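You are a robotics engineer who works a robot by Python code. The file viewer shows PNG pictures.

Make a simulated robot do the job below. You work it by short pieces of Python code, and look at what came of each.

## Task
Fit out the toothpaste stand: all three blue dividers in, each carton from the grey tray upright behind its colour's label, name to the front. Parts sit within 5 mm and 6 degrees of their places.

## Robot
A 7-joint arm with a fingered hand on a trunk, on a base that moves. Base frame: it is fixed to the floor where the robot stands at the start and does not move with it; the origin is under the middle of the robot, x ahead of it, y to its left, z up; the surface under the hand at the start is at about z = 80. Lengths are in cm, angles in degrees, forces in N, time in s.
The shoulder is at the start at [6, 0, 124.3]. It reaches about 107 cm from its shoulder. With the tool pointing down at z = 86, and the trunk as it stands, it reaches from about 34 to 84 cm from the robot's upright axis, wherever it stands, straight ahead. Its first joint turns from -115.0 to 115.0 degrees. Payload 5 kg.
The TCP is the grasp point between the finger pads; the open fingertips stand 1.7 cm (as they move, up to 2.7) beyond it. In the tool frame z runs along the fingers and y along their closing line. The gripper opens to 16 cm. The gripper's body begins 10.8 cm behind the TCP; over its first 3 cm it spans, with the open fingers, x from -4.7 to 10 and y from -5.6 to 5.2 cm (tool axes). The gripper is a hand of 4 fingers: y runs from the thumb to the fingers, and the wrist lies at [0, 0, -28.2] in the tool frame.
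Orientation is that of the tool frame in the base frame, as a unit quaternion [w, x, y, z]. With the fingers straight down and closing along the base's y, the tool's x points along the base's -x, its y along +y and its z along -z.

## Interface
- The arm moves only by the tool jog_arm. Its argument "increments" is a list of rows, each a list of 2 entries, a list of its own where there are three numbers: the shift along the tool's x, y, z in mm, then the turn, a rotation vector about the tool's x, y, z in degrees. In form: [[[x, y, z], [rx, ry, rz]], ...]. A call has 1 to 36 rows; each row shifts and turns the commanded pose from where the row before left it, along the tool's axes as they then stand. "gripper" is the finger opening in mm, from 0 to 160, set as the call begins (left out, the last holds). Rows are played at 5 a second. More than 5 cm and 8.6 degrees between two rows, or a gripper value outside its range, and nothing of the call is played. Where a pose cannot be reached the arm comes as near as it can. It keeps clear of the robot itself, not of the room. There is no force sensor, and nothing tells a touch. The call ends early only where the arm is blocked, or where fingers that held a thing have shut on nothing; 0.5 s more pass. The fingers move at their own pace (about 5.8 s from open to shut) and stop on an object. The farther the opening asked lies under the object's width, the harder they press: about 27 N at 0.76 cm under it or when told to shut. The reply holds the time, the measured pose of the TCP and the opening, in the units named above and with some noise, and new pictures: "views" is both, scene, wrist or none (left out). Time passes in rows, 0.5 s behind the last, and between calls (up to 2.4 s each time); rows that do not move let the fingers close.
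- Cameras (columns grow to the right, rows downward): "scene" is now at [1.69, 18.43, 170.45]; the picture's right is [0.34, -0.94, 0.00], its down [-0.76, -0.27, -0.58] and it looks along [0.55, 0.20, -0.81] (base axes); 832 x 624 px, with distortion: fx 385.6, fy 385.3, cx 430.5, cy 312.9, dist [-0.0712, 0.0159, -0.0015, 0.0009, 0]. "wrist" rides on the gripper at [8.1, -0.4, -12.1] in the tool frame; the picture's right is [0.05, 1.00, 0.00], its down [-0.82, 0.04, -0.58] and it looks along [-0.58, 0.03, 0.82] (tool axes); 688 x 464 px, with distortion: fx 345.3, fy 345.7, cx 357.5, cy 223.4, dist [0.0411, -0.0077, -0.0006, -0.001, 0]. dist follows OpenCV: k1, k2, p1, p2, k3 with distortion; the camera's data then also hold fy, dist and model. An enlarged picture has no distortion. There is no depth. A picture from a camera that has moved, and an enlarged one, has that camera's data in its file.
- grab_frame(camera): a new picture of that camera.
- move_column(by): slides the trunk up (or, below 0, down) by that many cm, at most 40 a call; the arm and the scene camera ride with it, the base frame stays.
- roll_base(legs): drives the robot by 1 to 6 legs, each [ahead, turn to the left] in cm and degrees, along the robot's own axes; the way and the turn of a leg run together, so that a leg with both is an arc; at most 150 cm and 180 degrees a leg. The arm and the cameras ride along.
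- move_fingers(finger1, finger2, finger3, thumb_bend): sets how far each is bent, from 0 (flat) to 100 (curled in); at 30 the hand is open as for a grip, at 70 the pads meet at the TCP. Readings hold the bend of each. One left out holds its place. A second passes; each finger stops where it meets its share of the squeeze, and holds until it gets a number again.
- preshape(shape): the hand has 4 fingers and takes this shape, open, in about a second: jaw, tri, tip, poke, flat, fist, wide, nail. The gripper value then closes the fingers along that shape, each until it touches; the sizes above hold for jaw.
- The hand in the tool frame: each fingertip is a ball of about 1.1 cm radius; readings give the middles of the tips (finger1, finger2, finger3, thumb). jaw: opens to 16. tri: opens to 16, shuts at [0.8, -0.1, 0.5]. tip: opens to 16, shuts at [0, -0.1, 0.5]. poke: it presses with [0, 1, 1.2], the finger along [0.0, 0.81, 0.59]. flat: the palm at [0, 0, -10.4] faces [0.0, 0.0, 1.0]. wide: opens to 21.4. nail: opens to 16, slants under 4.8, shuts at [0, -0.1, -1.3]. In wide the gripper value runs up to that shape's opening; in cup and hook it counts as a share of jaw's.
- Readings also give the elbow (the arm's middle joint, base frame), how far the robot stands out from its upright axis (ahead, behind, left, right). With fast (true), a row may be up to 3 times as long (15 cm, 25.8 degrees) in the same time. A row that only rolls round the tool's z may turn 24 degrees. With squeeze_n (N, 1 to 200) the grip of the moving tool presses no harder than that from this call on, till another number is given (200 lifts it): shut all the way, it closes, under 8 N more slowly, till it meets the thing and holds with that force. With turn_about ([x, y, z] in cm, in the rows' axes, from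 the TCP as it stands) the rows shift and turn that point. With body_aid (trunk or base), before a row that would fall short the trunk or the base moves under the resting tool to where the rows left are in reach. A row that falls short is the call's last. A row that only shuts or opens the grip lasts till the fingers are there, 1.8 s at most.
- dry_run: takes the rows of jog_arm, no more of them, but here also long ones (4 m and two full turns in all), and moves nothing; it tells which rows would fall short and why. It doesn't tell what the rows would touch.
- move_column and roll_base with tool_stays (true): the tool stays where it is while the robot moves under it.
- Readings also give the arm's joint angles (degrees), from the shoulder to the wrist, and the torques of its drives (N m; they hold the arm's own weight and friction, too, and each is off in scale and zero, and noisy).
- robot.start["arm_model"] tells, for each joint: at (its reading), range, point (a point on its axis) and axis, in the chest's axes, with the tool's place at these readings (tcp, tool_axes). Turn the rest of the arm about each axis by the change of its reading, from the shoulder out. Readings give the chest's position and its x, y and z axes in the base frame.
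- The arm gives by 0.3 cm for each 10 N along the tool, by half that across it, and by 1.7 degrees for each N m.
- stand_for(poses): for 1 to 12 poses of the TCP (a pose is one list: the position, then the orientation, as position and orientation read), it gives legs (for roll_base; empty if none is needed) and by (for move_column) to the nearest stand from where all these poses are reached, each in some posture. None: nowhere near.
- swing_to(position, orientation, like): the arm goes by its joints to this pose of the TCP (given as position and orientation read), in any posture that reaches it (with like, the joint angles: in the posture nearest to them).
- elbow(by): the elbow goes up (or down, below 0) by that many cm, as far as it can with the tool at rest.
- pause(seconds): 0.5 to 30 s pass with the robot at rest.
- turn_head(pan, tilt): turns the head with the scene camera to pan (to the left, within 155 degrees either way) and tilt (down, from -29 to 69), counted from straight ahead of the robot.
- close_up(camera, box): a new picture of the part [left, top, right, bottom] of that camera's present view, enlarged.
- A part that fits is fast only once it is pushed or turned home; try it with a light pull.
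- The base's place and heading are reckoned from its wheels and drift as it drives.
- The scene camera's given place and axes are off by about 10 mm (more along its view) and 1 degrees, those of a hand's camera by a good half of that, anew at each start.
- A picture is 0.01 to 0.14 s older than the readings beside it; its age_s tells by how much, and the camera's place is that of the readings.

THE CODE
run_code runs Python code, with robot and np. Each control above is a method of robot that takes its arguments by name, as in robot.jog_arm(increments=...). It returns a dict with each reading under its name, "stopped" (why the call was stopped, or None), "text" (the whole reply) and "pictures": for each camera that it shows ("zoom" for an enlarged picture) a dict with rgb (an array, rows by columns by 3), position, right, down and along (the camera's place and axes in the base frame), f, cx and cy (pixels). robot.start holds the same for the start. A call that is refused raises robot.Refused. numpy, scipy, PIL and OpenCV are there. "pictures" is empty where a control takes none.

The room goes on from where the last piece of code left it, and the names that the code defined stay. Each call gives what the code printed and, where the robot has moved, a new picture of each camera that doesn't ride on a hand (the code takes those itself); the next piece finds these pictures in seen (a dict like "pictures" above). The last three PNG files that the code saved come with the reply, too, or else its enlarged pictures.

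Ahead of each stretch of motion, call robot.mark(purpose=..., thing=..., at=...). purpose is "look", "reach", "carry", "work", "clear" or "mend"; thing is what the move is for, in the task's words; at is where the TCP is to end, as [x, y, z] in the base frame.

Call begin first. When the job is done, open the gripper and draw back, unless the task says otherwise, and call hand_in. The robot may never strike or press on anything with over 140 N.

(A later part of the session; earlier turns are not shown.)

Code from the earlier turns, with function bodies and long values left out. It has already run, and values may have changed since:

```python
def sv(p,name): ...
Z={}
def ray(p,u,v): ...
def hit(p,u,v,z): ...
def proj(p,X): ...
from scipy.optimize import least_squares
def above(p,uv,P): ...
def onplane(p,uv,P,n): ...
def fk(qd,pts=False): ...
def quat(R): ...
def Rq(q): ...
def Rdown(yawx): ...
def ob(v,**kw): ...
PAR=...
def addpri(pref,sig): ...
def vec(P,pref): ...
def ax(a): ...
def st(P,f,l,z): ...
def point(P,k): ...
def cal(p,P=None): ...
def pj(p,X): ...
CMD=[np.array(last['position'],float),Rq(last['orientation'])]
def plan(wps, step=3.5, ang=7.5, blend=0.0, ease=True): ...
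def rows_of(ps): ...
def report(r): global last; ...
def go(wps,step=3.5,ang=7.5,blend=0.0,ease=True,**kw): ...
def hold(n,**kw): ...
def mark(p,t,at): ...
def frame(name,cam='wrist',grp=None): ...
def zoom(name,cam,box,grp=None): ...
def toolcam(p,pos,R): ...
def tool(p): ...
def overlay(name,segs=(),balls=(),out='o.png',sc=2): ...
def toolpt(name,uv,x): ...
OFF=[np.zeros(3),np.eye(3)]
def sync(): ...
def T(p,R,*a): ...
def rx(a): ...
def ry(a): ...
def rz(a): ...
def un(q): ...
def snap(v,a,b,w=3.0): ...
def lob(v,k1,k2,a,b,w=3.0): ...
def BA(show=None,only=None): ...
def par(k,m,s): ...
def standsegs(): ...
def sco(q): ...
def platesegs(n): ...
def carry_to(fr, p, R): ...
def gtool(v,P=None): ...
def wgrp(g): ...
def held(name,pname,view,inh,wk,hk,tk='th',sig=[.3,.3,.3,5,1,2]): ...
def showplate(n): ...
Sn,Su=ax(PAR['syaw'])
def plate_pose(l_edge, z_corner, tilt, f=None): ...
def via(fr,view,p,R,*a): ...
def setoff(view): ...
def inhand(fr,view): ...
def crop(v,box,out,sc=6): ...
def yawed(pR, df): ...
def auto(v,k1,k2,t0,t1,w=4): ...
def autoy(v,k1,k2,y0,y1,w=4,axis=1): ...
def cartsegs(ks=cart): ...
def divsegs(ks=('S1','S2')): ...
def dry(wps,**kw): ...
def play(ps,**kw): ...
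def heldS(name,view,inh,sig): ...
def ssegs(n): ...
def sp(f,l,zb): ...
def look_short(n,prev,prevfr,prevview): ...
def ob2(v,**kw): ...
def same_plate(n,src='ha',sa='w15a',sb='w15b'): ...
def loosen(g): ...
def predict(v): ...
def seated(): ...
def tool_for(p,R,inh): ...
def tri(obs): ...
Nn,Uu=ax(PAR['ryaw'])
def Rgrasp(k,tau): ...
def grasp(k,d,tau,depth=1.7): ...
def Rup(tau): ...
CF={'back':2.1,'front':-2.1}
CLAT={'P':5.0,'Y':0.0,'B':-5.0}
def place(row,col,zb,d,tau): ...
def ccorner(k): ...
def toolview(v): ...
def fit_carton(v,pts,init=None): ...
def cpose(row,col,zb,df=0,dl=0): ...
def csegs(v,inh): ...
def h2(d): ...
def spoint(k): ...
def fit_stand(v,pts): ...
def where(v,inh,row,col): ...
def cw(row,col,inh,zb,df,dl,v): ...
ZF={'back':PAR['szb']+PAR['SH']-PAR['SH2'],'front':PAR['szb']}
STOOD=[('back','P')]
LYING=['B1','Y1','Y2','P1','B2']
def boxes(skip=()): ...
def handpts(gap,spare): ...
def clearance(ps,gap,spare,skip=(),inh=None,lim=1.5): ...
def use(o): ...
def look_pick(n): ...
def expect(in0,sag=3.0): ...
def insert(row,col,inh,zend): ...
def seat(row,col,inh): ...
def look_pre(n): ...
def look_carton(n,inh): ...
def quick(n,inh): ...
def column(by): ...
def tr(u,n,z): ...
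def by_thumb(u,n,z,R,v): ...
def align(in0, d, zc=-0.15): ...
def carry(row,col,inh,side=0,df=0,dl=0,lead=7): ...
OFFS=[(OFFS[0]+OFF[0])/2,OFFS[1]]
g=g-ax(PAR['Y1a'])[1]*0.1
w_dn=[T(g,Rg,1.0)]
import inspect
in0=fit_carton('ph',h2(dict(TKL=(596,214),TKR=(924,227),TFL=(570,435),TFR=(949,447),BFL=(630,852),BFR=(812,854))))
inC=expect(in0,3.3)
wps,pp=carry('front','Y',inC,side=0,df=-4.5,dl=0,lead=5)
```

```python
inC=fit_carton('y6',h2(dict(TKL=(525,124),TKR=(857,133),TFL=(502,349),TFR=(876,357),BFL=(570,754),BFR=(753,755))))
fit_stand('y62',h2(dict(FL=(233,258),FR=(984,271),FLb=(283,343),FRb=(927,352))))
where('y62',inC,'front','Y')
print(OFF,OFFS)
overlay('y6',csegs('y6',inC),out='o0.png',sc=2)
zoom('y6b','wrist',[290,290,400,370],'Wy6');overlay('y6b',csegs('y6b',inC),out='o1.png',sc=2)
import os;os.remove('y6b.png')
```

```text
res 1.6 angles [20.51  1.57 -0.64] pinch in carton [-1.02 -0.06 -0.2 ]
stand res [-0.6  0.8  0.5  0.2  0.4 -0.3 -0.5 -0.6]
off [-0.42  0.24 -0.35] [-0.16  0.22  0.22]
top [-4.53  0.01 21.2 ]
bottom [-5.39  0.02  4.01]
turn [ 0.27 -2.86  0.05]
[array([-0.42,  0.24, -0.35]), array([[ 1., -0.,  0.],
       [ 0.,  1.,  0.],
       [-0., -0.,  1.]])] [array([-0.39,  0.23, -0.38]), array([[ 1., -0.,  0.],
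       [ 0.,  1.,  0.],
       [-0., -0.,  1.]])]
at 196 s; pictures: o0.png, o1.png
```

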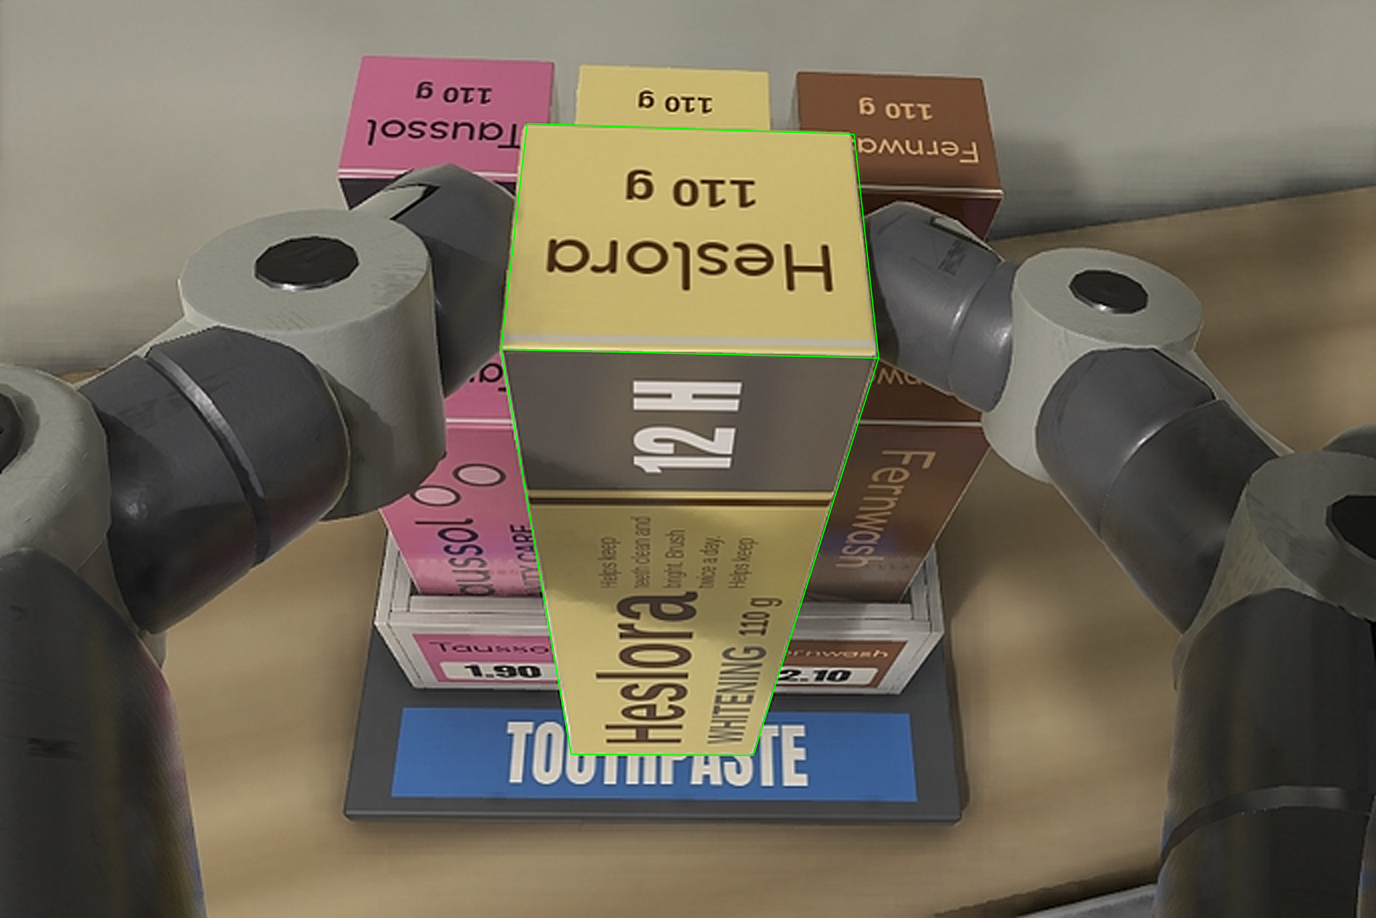

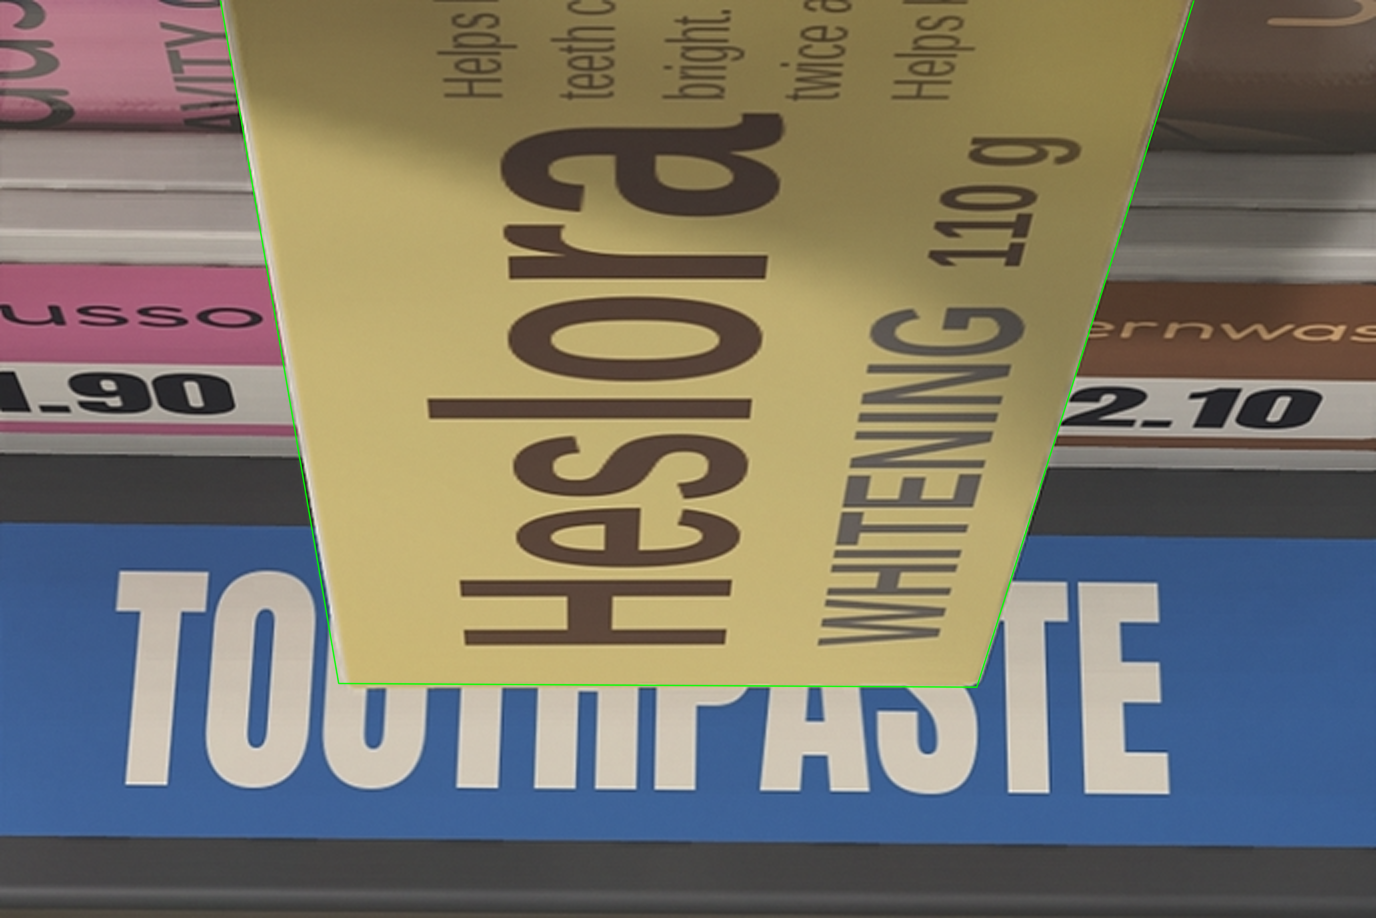

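```python
w1=[cw('front','Y',inC,91.9,-2.5,0.02,1.0),cw('front','Y',inC,91.7,-0.6,0.02,1.0),cw('front','Y',inC,91.35,-0.25,0.02,0.5)]
w2=[cw('front','Y',inC,90.5,-0.25,0.02,0.5),cw('front','Y',inC,89.0,-0.25,0.02,0.8),cw('front','Y',inC,88.3,0.04,0.02,0.5),cw('front','Y',inC,83.7,0.04,0.02,0.8)]
ok=dry(w1+w2)
clearance(plan(w1),4.0,'bent',inh=inC)
clearance(plan(w1+w2),4.0,'bent')
assert ok
go(w1)
look_carton('y7',inC)
where('y72',inC,'front','Y')
```

```text
18 every row is in reach
close: {('carton', 'div'): (0.41, 6), ('carton', 'frontP'): (0.62, 6), ('carton', 'frontB'): (0.66, 2), ('carton', 'backY'): (0.85, 6), ('carton', 'backP'): (1.05, 6), ('carton', 'backB'): (1.08, 6)} of 7
close: {('f2', 'backB'): (1.4, 17), ('th', 'backP'): (1.23, 14), ('f3', 'frontB'): (1.16, 17), ('th', 'backY'): (1.42, 17), ('f2', 'frontB'): (0.27, 17), ('th', 'frontP'): (0.16, 17)} of 18
t 197.9 stopped None pos [74.6, 54.92, 107.84] err [ 0.03  0.24 -0.23] [-0.36  0.46 -0.37] gap 4.22
  bend: [26.0, 62.0, 18.0, 59.0] | fingertips: [[3.01, 9.46, 0.52], [0.04, 2.84, 0.51], [-3.04, 10.29, 0.25], [0.07, -3.22, 0.3]] | joint angles: [-70.5, 84.0, -86.6, 121.6, 139.2, 48.0, 2.5] | joint torques: [0.15, -20.89, -15.22, -0.46, 1.3, -0.25, -0.06] | elbow: [12.52, 66.02, 121.71]
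top [-0.25  0.02 20.61]
bottom [-0.25  0.02  3.4 ]
turn [ 0. -0. -0.]
at 198 s; pictures: scene, o0.png, o1.png
```

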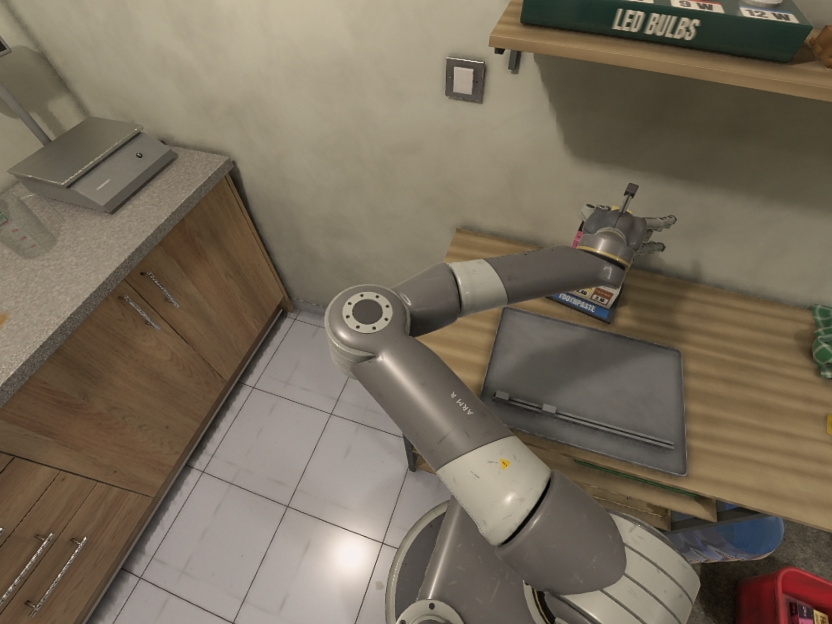

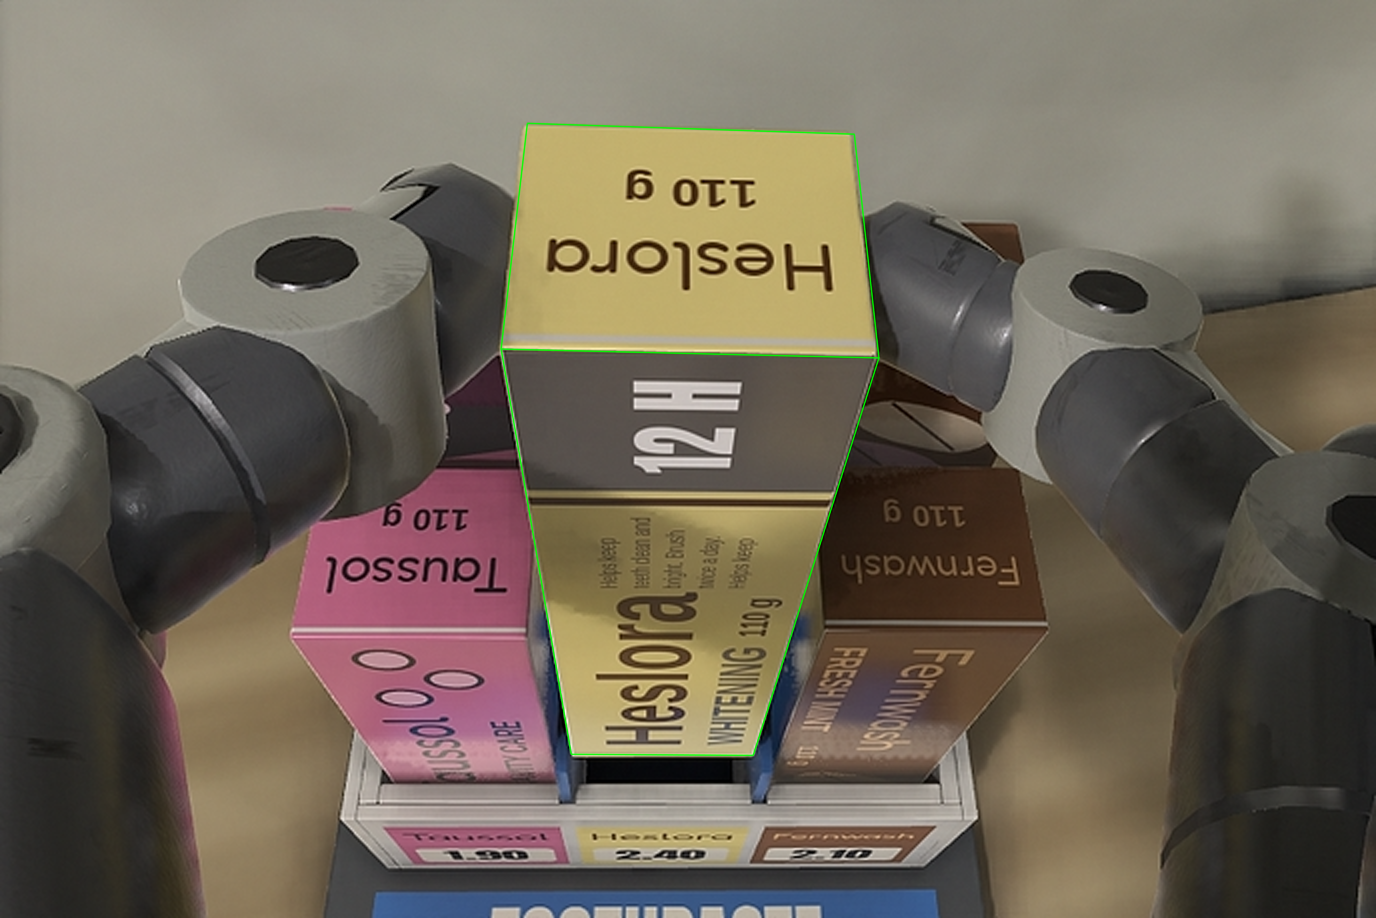

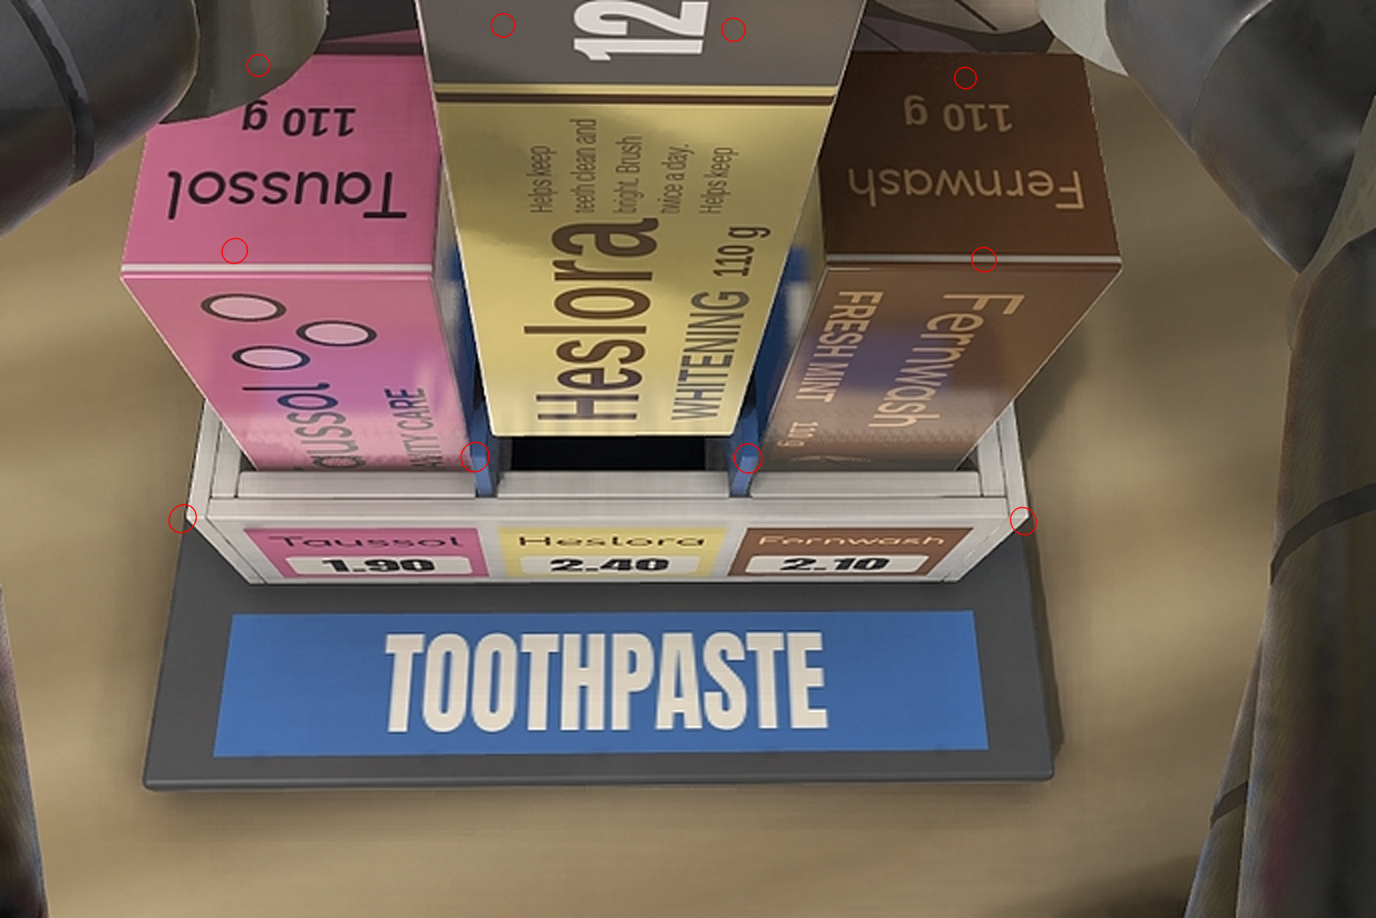

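```python
fit_stand('y72',h2(dict(FL=(187,516),FR=(1028,518),FLb=(250,582),FRb=(960,582),D1F=(479,455),D2F=(750,456))))
where('y72',inC,'front','Y')
zoom('y7b','wrist',[290,290,400,370],'Wy7');overlay('y7b',csegs('y7b',inC),[(spoint(k),0.1) for k in('D1F','D2F')],out='o1.png',sc=2)
os.remove('y7b.png')
w2=[cw('front','Y',inC,91.15,-0.25,0.02,0.5),cw('front','Y',inC,90.5,-0.25,0.02,0.5),cw('front','Y',inC,89.0,-0.25,0.02,0.8),cw('front','Y',inC,88.3,0.04,0.02,0.5),cw('front','Y',inC,83.7,0.04,0.02,0.8)]
print([w[0]-CMD[0] for w in w2])
```

```text
stand res [-0.1  0.6 -0.1  0.1 -0.3 -0.3 -1.1 -0.6  0.1  0.2  1.2  0.1]
off [-0.42  0.3  -0.39] [-0.09  0.35  0.14]
top [-0.23  0.07 20.57]
bottom [-0.27  0.1   3.36]
turn [-0.08 -0.11  0.09]
[array([-0.  , -0.06, -0.16]), array([-0.  , -0.06, -0.81]), array([-0.  , -0.06, -2.31]), array([ 0.28,  0.01, -3.01]), array([ 0.28,  0.01, -7.61])]
at 198 s; pictures: o1.png
```

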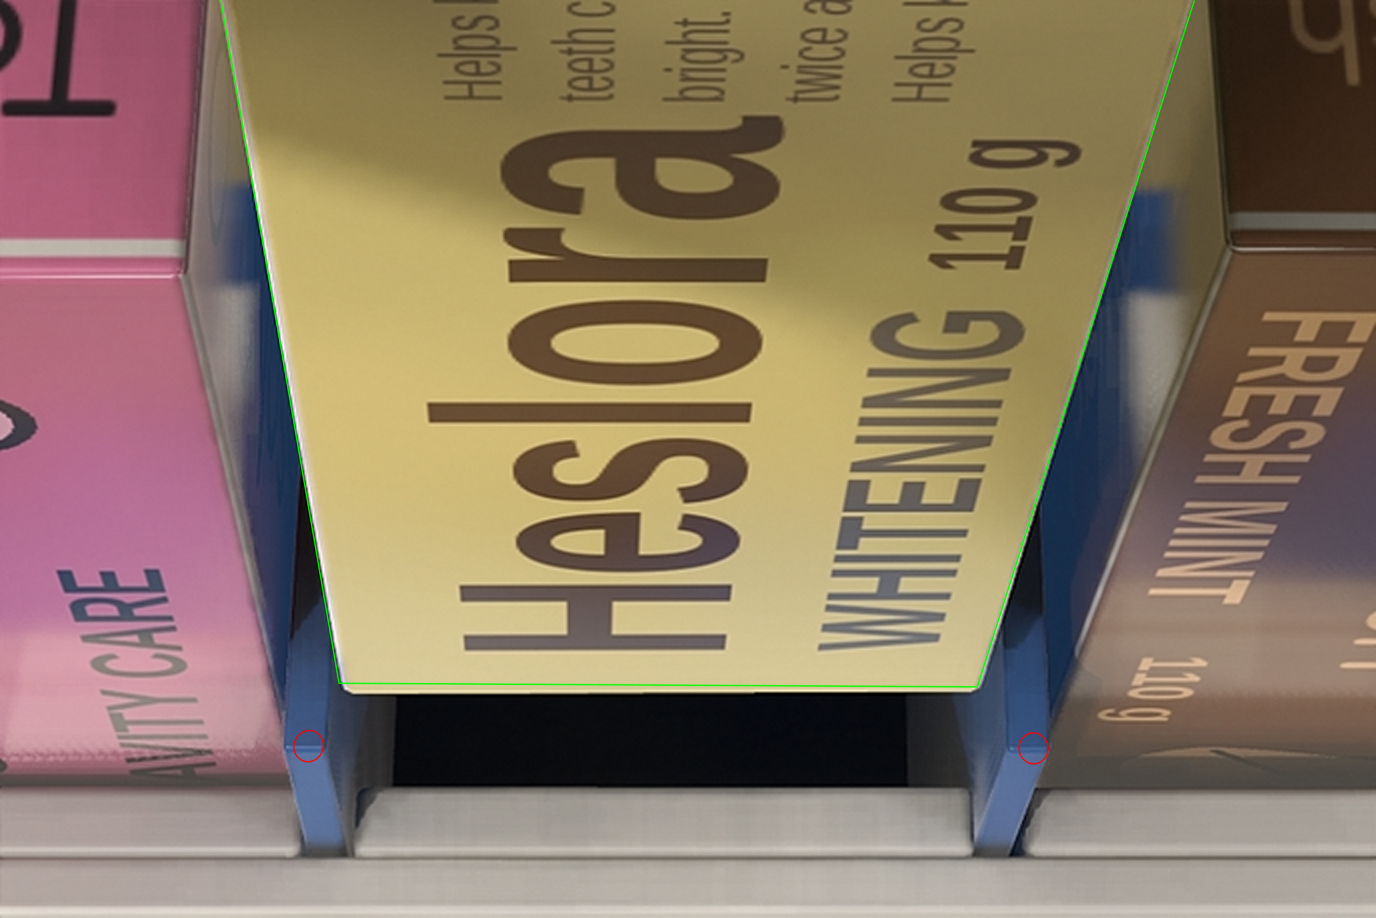

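```python
w2=[cw('front','Y',inC,91.15,-0.23,0.06,0.5),cw('front','Y',inC,90.5,-0.2,0.06,0.5),cw('front','Y',inC,89.0,-0.18,0.05,0.8),cw('front','Y',inC,88.3,0.08,0.04,0.5),cw('front','Y',inC,87.4,0.08,0.04,0.5),cw('front','Y',inC,83.72,0.05,0.03,0.9)]
assert dry(w2)
clearance(plan(w2),4.0,'bent')
go(w2)
look_carton('y8',inC)
where('y82',inC,'front','Y')
```

```text
13 every row is in reach
close: {('th', 'backP'): (1.21, 9), ('f2', 'backB'): (1.37, 9), ('th', 'backY'): (1.4, 9), ('f3', 'frontB'): (1.15, 12), ('f2', 'frontB'): (0.29, 12), ('th', 'frontP'): (0.18, 12)} of 13
t 201.0 stopped None pos [74.94, 54.89, 100.15] err [ 0.08  0.2  -0.33] [-0.34  0.01 -0.1 ] gap 4.12
  bend: [27.0, 62.0, 15.0, 59.0] | fingertips: [[3.0, 9.48, 0.43], [0.04, 2.84, 0.51], [-2.94, 10.83, -0.1], [0.09, -3.32, 0.31]] | joint angles: [-70.0, 94.2, -81.0, 120.2, 151.1, 48.6, 1.9] | joint torques: [0.87, -20.46, -15.47, 2.62, 1.39, -0.07, -0.08] | elbow: [13.27, 65.97, 114.24]
top [ 0.05  0.03 12.98]
bottom [ 0.05  0.03 -4.23]
turn [-0. -0.  0.]
at 201 s; pictures: scene, o0.png, o1.png
```

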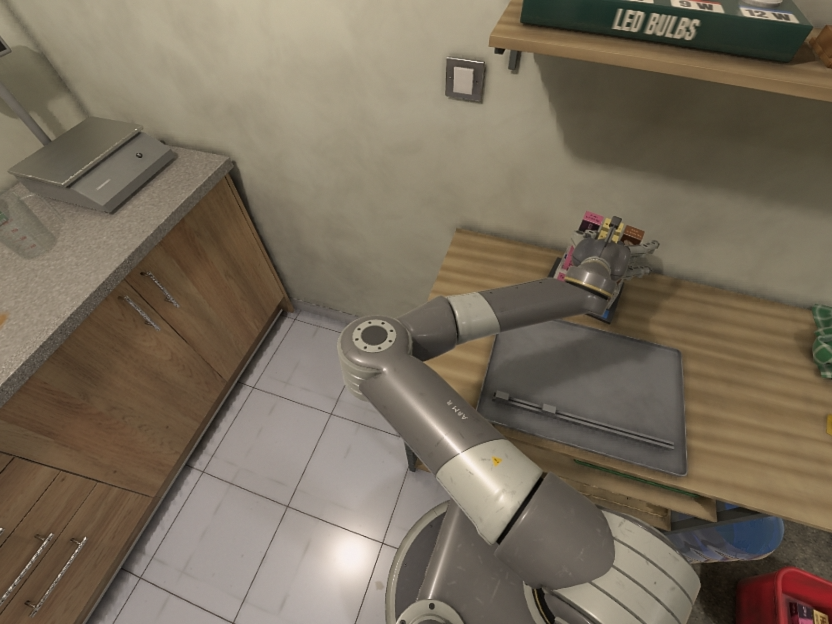

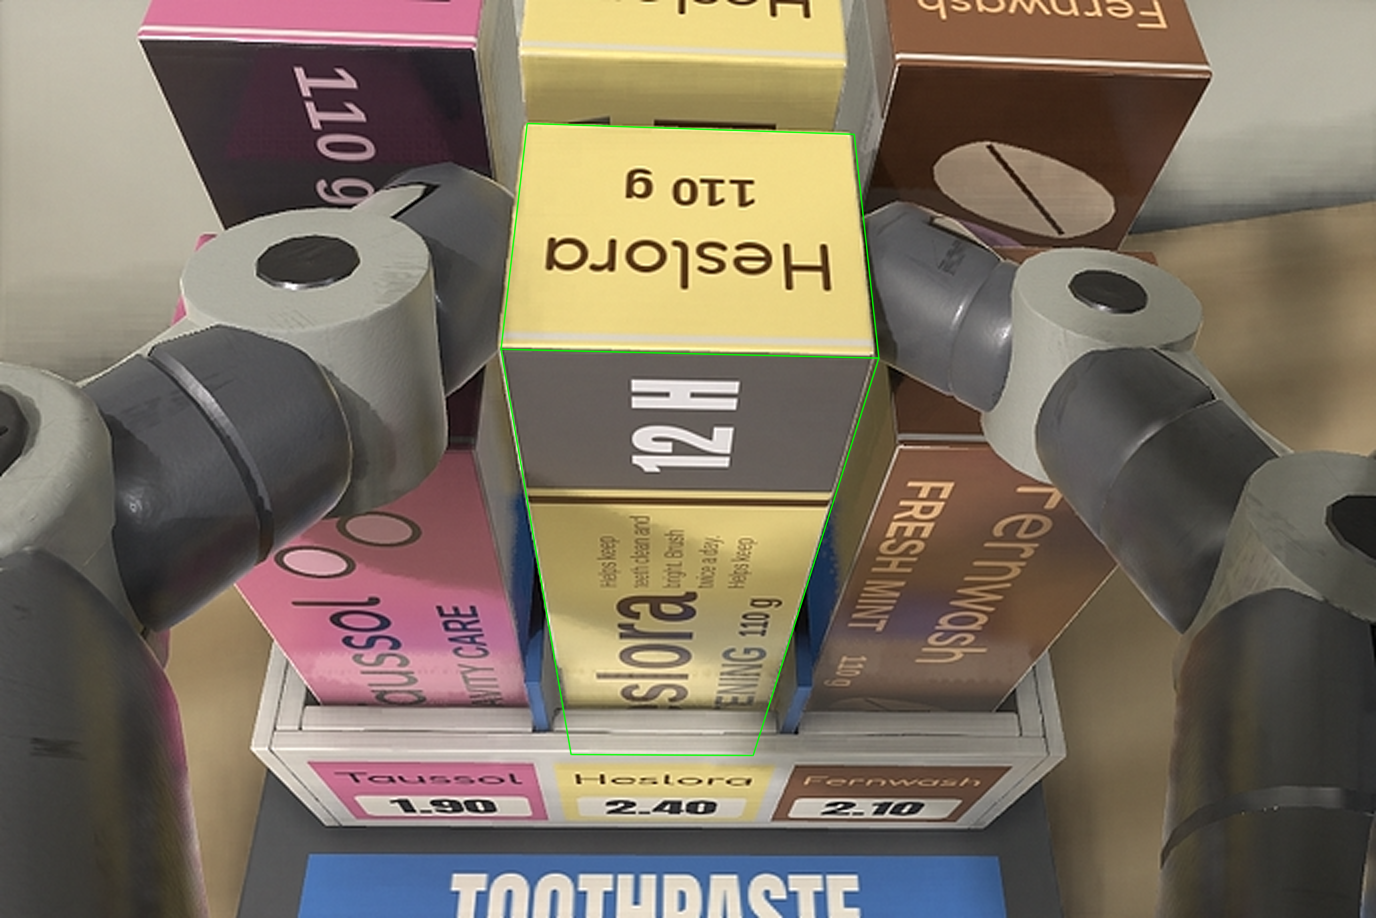

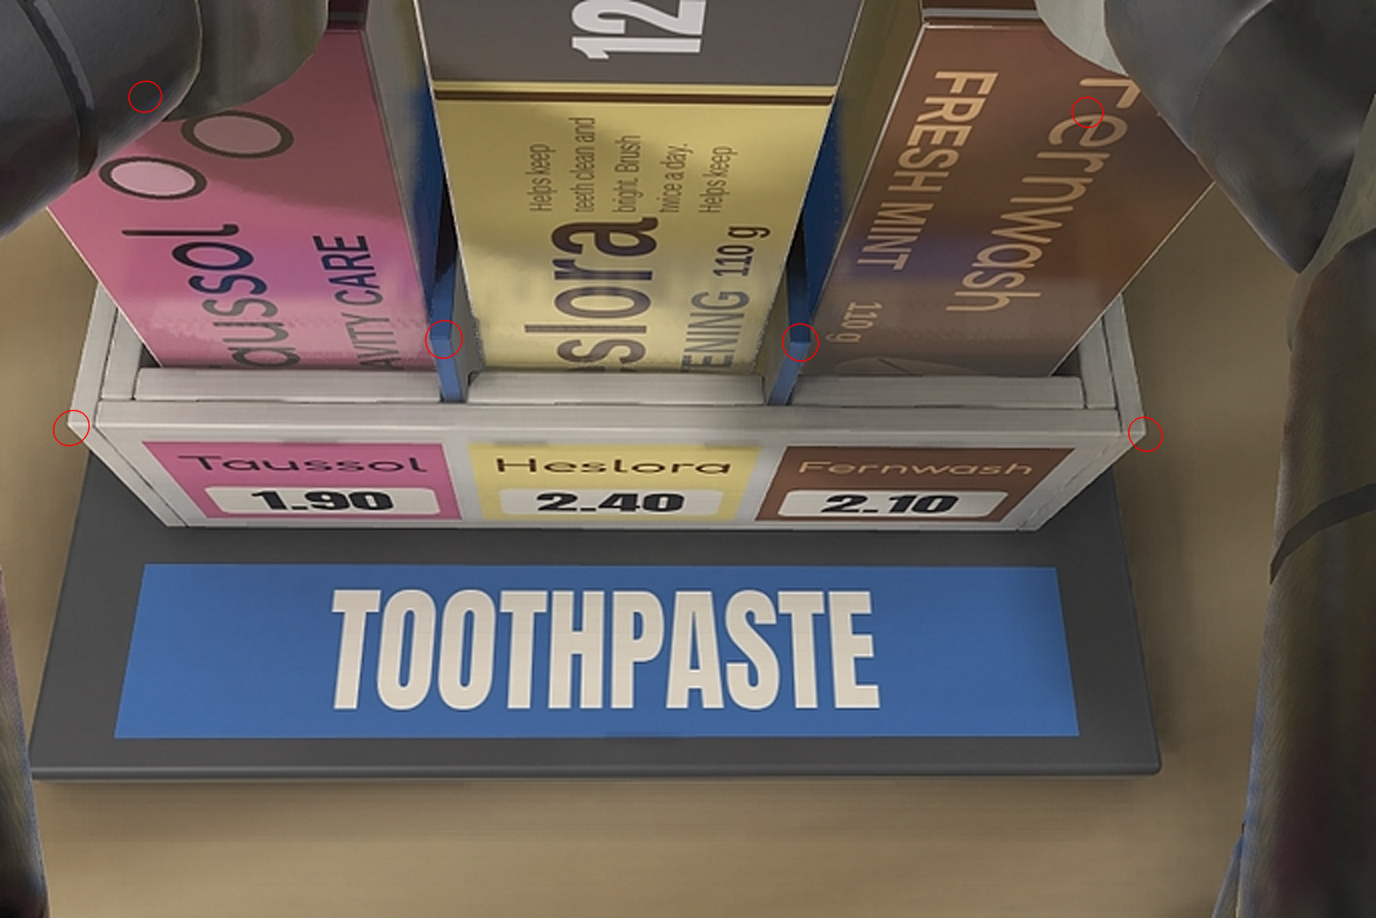

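```python
pend=CMD[0]+OFF[0]-Sn*17+np.array([0,0,6.0])
mark('clear','second yellow Heslora carton',pend)
hold(1,gripper=53)
zoom('y9','wrist',[170,120,530,400],'Wy9');overlay('y9',[],out='o0.png',sc=2);os.remove('y9.png')
STOOD.append(('front','Y'))
R0=OFF[1]@CMD[1];p0=CMD[0]+OFF[0]
w3=[T(p0-Sn*1.0+[0,0,1.2],R0,1.0),T(pend,R0,3.0)]
print(dry(w3,blend=1.2));clearance(plan(w3,blend=1.2),5.3,'bent')
```

```text
t 202.3 stopped None pos [74.93, 54.89, 100.19] err [ 0.07  0.2  -0.29] [-0.32  0.11  0.06] gap 5.34
  bend: [5.0, 57.0, 7.0, 56.0] | fingertips: [[2.98, 11.95, -1.1], [0.05, 3.63, 0.54], [-3.04, 11.83, -1.02], [-0.04, -3.92, 0.38]] | joint angles: [-70.0, 94.2, -81.0, 120.2, 151.1, 48.6, 1.9] | joint torques: [1.24, -20.1, -14.59, 1.85, 1.01, -0.23, -0.04] | elbow: [13.27, 65.97, 114.24]
10 would fall short: row 10 (row 10: joint 4 at its end (1 is at the shoulder); short by 0.6 cm and 0.0 degrees; the last pose is in reach with the trunk moved by 5.0 cm; with body_aid the robot looks for a place from which the rows are in reach)
False
Traceback (most recent call last):
  File "code99", line 8, in <module>
    print(dry(w3,blend=1.2));clearance(plan(w3,blend=1.2),5.3,'bent')
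                             ~~~~~~~~~^^^^^^^^^^^^^^^^^^^^^^^^^^^^^^^
  File "code64", line 26, in clearance
    d=np.abs((X-c)@Q)-hs;d=(np.linalg.norm(np.maximum(d,0),axis=1)+np.minimum(d.max(1),0)-s[:,3]).min()
              ~^~
ValueError: operands could not be broadcast together with shapes (15,3) (3,3)
at 202 s; pictures: scene, o0.png
```

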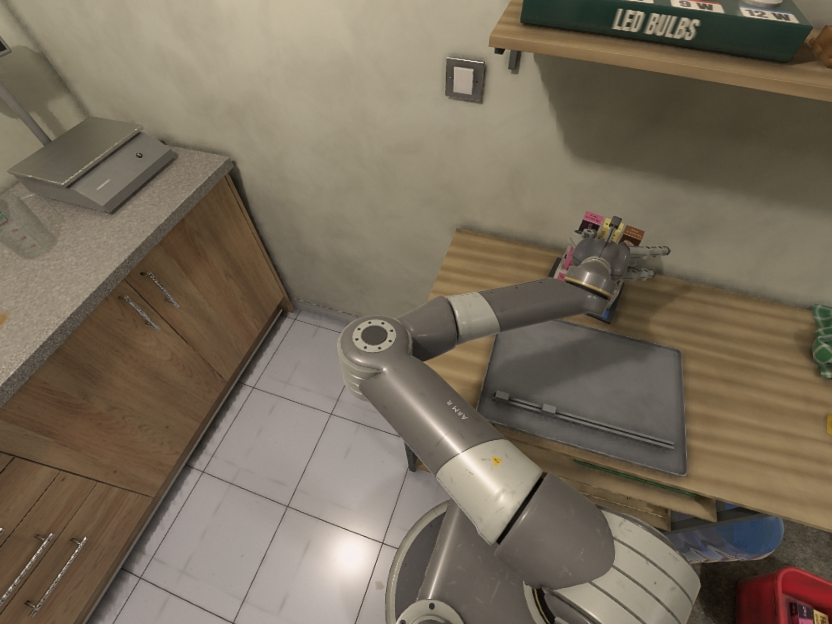

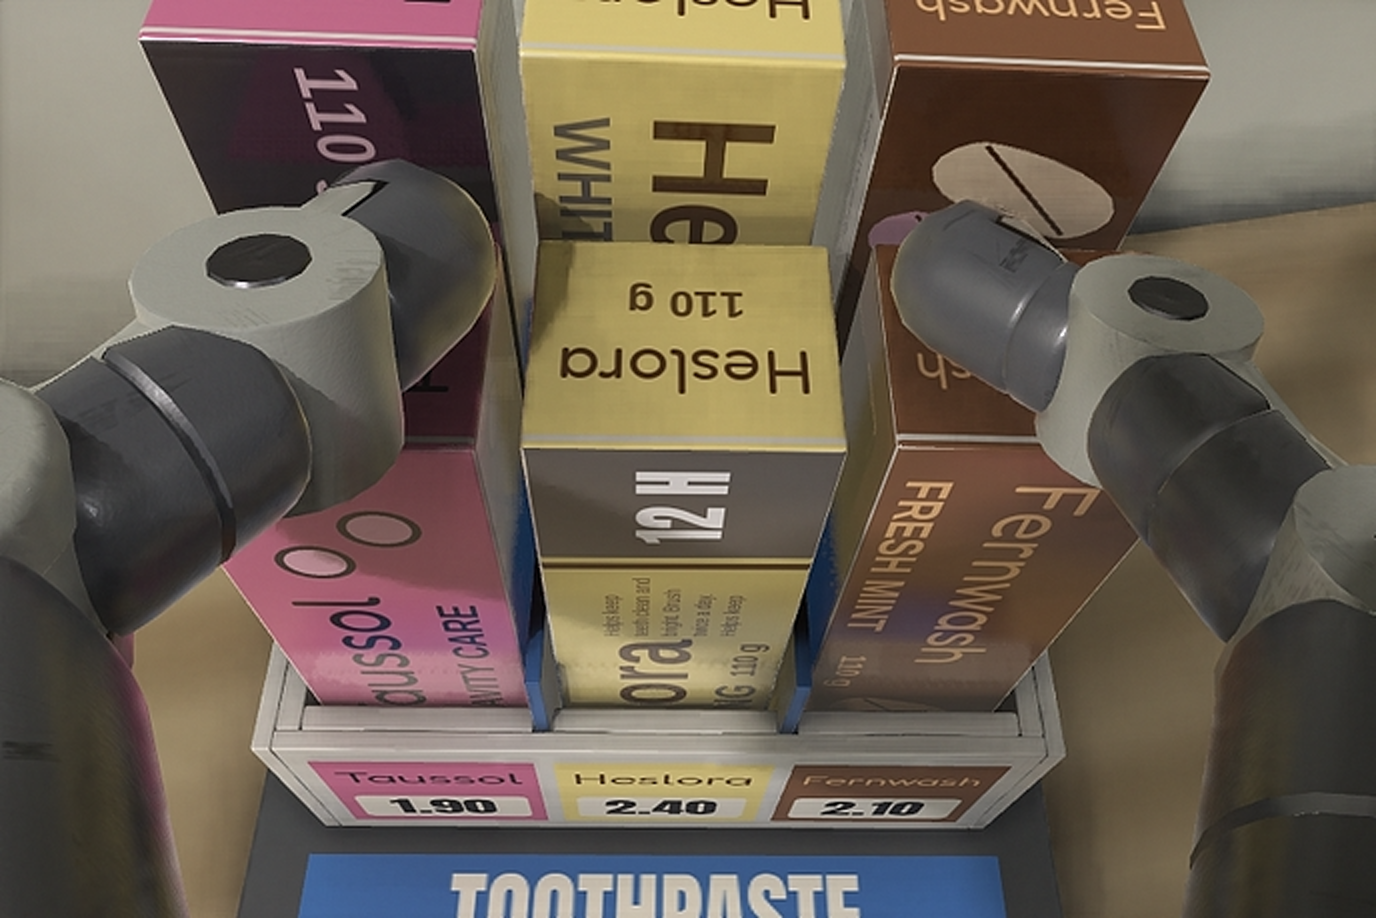

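```python
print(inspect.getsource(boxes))
import types
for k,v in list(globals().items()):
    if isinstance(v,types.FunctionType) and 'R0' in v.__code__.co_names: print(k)
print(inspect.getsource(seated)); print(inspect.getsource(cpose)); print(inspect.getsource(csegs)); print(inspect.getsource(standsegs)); print(ZF)
r=robot.grab_frame(camera='scene');print(r['text'])
```

```text
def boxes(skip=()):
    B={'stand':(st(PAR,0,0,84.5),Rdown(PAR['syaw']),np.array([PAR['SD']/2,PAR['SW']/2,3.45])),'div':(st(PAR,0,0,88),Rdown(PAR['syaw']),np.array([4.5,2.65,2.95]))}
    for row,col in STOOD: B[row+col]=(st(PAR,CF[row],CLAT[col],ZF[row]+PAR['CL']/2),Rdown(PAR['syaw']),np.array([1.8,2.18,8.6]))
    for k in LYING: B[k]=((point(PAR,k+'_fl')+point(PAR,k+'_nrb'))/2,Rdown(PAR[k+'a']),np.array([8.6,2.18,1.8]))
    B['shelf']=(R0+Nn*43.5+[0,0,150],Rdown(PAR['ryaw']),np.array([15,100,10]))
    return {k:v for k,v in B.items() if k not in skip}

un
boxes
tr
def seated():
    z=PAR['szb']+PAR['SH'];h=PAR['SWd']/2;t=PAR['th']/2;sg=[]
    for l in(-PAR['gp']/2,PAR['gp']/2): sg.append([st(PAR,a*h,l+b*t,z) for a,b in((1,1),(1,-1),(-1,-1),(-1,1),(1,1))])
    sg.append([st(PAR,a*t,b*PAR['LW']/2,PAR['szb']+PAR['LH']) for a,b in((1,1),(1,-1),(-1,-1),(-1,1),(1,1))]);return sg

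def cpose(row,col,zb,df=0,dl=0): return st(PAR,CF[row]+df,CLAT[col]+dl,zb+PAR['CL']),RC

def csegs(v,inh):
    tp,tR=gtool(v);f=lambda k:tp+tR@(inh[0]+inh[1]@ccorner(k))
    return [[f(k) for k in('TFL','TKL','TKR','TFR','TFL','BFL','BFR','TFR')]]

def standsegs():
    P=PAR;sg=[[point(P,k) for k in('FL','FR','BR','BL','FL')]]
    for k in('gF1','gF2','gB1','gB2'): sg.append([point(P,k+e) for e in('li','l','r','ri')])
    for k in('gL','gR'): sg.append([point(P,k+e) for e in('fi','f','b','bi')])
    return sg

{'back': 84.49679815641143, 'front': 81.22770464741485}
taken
at 202 s; pictures: none, as the robot has not moved
```

```python
R0=np.array([37.5,43.5,0.0])  # approximate rail origin, only for the shelf box
Rk=OFF[1]@CMD[1];pk=CMD[0]+OFF[0]
pend=pk-Sn*14.5+np.array([0,0,8.0])
w3=[T(pk-Sn*1.0+[0,0,1.3],Rk,1.0),T(pend,Rk,3.0)]
ok=dry(w3,blend=1.2);c=clearance(plan(w3,blend=1.2),5.3,'bent')
assert ok and c>0.1
mark('clear','toothpaste stand',pend)
go(w3,blend=1.2,gripper=80)
zoom('fin','wrist',[200,60,520,340],'Wfin');predict('fin');overlay('fin',[],out='o0.png',sc=2);os.remove('fin.png')
zoom('fins','scene',[520,190,700,330],'Sfin')
```

```text
10 every row is in reach
close: {('f2', 'frontB'): (0.43, 0), ('f2', 'frontY'): (1.16, 0), ('th', 'backP'): (1.31, 0), ('th', 'frontP'): (0.32, 0), ('th', 'frontY'): (1.01, 0), ('f3', 'frontB'): (1.16, 0)} of 10
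t 204.8 stopped None pos [60.59, 51.77, 108.32] err [-0.11  0.2  -0.16] [-0.41  0.1  -0.  ] gap 7.89
  bend: [2.0, 50.0, 2.0, 50.0] | fingertips: [[2.97, 12.47, -1.51], [-0.03, 5.01, 0.55], [-2.94, 12.37, -1.53], [0.14, -5.25, 0.44]] | joint angles: [-90.3, 84.4, -88.7, 144.2, 140.3, 51.8, -0.2] | joint torques: [0.9, -16.73, -11.6, -0.41, 1.16, -0.14, -0.04] | elbow: [-0.44, 64.6, 121.62]
at 205 s; pictures: scene, o0.png, fins.png
```

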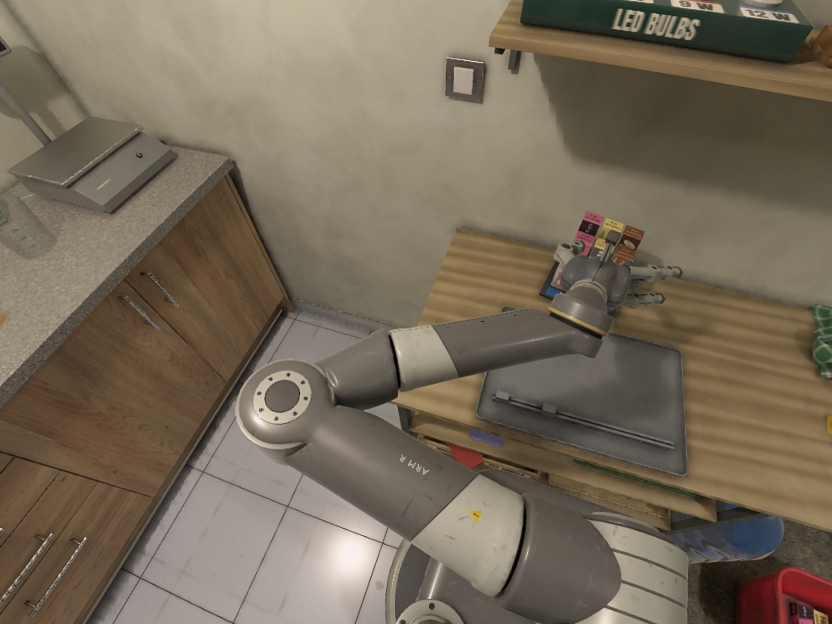

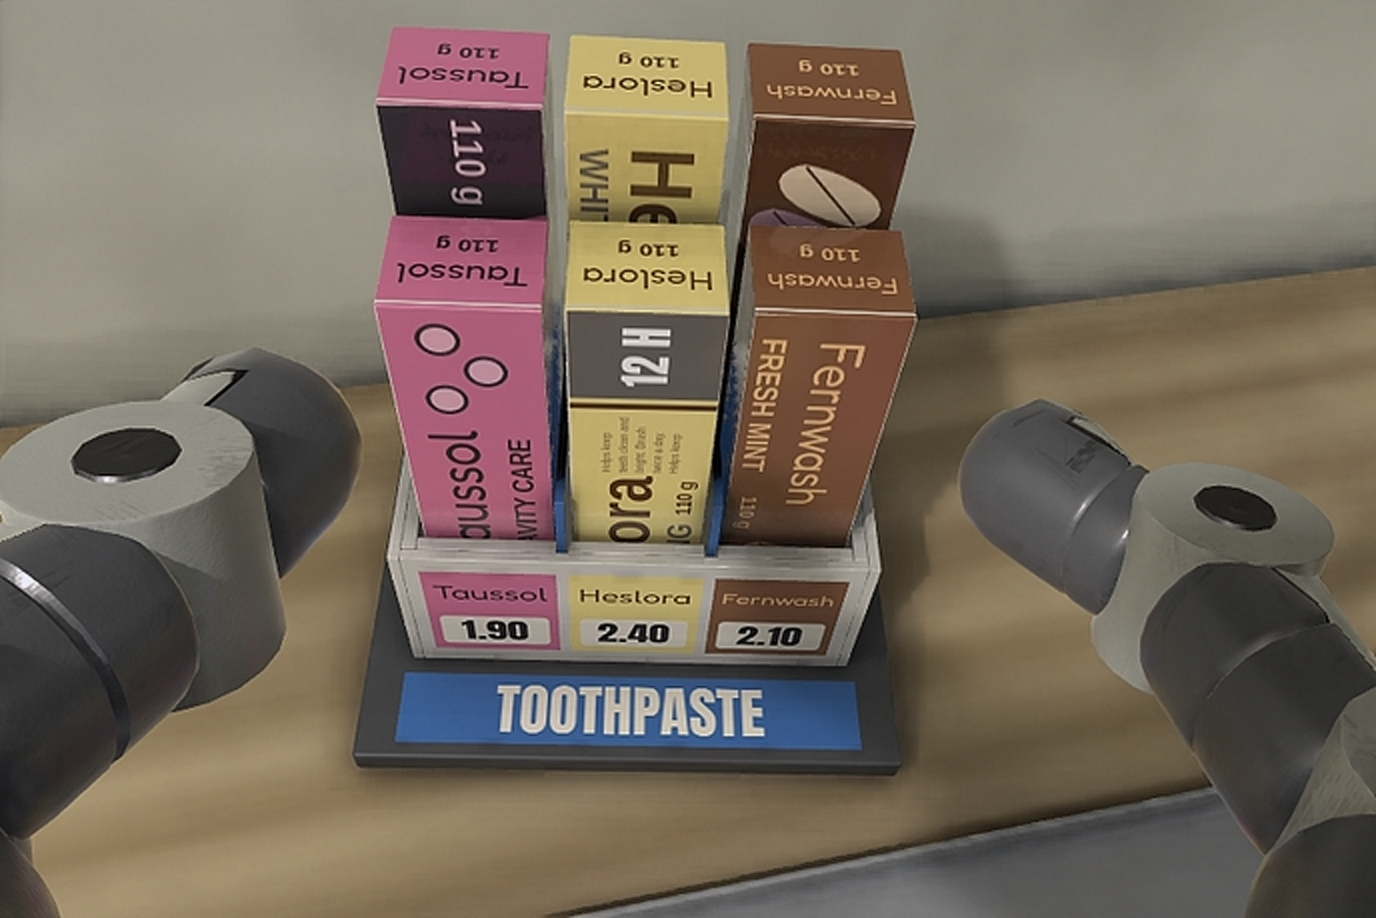

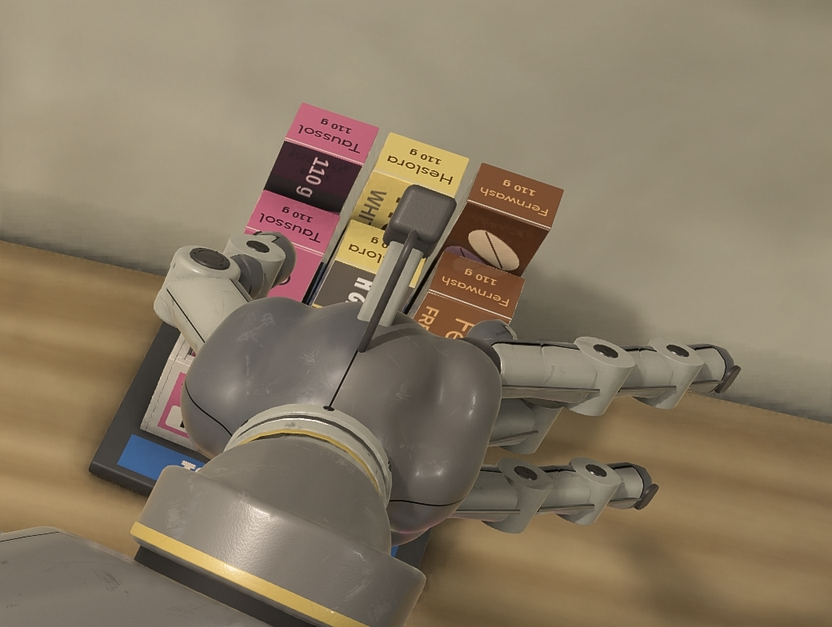

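```python
fit_stand('fin',h2(dict(FL=(387,560),FR=(881,571),FLb=(411,658),FRb=(850,665))))
tops={('back','P'):[(392,27),(549,34),(376,99),(546,107)],('back','Y'):[(571,35),(725,42),(564,109),(729,117)],('back','B'):[(748,43),(899,50),(753,114),(915,122)],
('front','P'):[(392,215),(548,220),(374,301),(543,308)],('front','Y'):[(570,222),(724,226),(564,309),(730,312)],('front','B'):[(749,226),(901,231),(754,310),(917,318)]}
cam=cal(Z['fin'],PAR);sg=[]
for (row,col),uv in tops.items():
    uv=np.array(uv)/2.
    def cs(x):
        a=np.radians(x[3]);return np.array([st(PAR,CF[row]+x[0]+f*np.cos(a)-l*np.sin(a),CLAT[col]+x[1]+f*np.sin(a)+l*np.cos(a),ZF[row]+PAR['CL']+x[2]) for f,l in((1.8,2.18),(1.8,-2.18),(-1.8,2.18),(-1.8,-2.18))])
    r=least_squares(lambda x:np.r_[(pj(cam,cs(x))-uv).ravel(),x[2]/0.2],[0,0,0,0]);print(row,col,'fwd,left,up,yaw',r.x.round(2),'res',np.abs(r.fun).max().round(1))
    c=cs([0,0,0,0]);sg.append([c[0],c[1],c[3],c[2],c[0]])
overlay('fin',sg,[(spoint(k),0.15) for k in('D1F','D2F')],out='o0.png',sc=2)
zoom('tray','scene',[460,290,720,485],'Sfin')
```

```text
stand res [-0.6  0.   0.6  0.1  1.3 -0.1 -1.5  0.3]
off [-0.35  0.38 -0.41] [-0.14  0.34  0.09]
back P fwd,left,up,yaw [ 0.15 -0.01 -0.31  0.83] res 2.1
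back Y fwd,left,up,yaw [ 0.12  0.11 -0.32 -0.34] res 1.6
back B fwd,left,up,yaw [ 0.3   0.13 -0.38 -0.33] res 2.0
front P fwd,left,up,yaw [ 0.24 -0.06 -0.17  0.26] res 1.5
front Y fwd,left,up,yaw [ 0.24 -0.01 -0.16  0.65] res 1.4
front B fwd,left,up,yaw [ 0.33 -0.06 -0.15 -0.43] res 1.7
at 205 s; pictures: o0.png, tray.png
```

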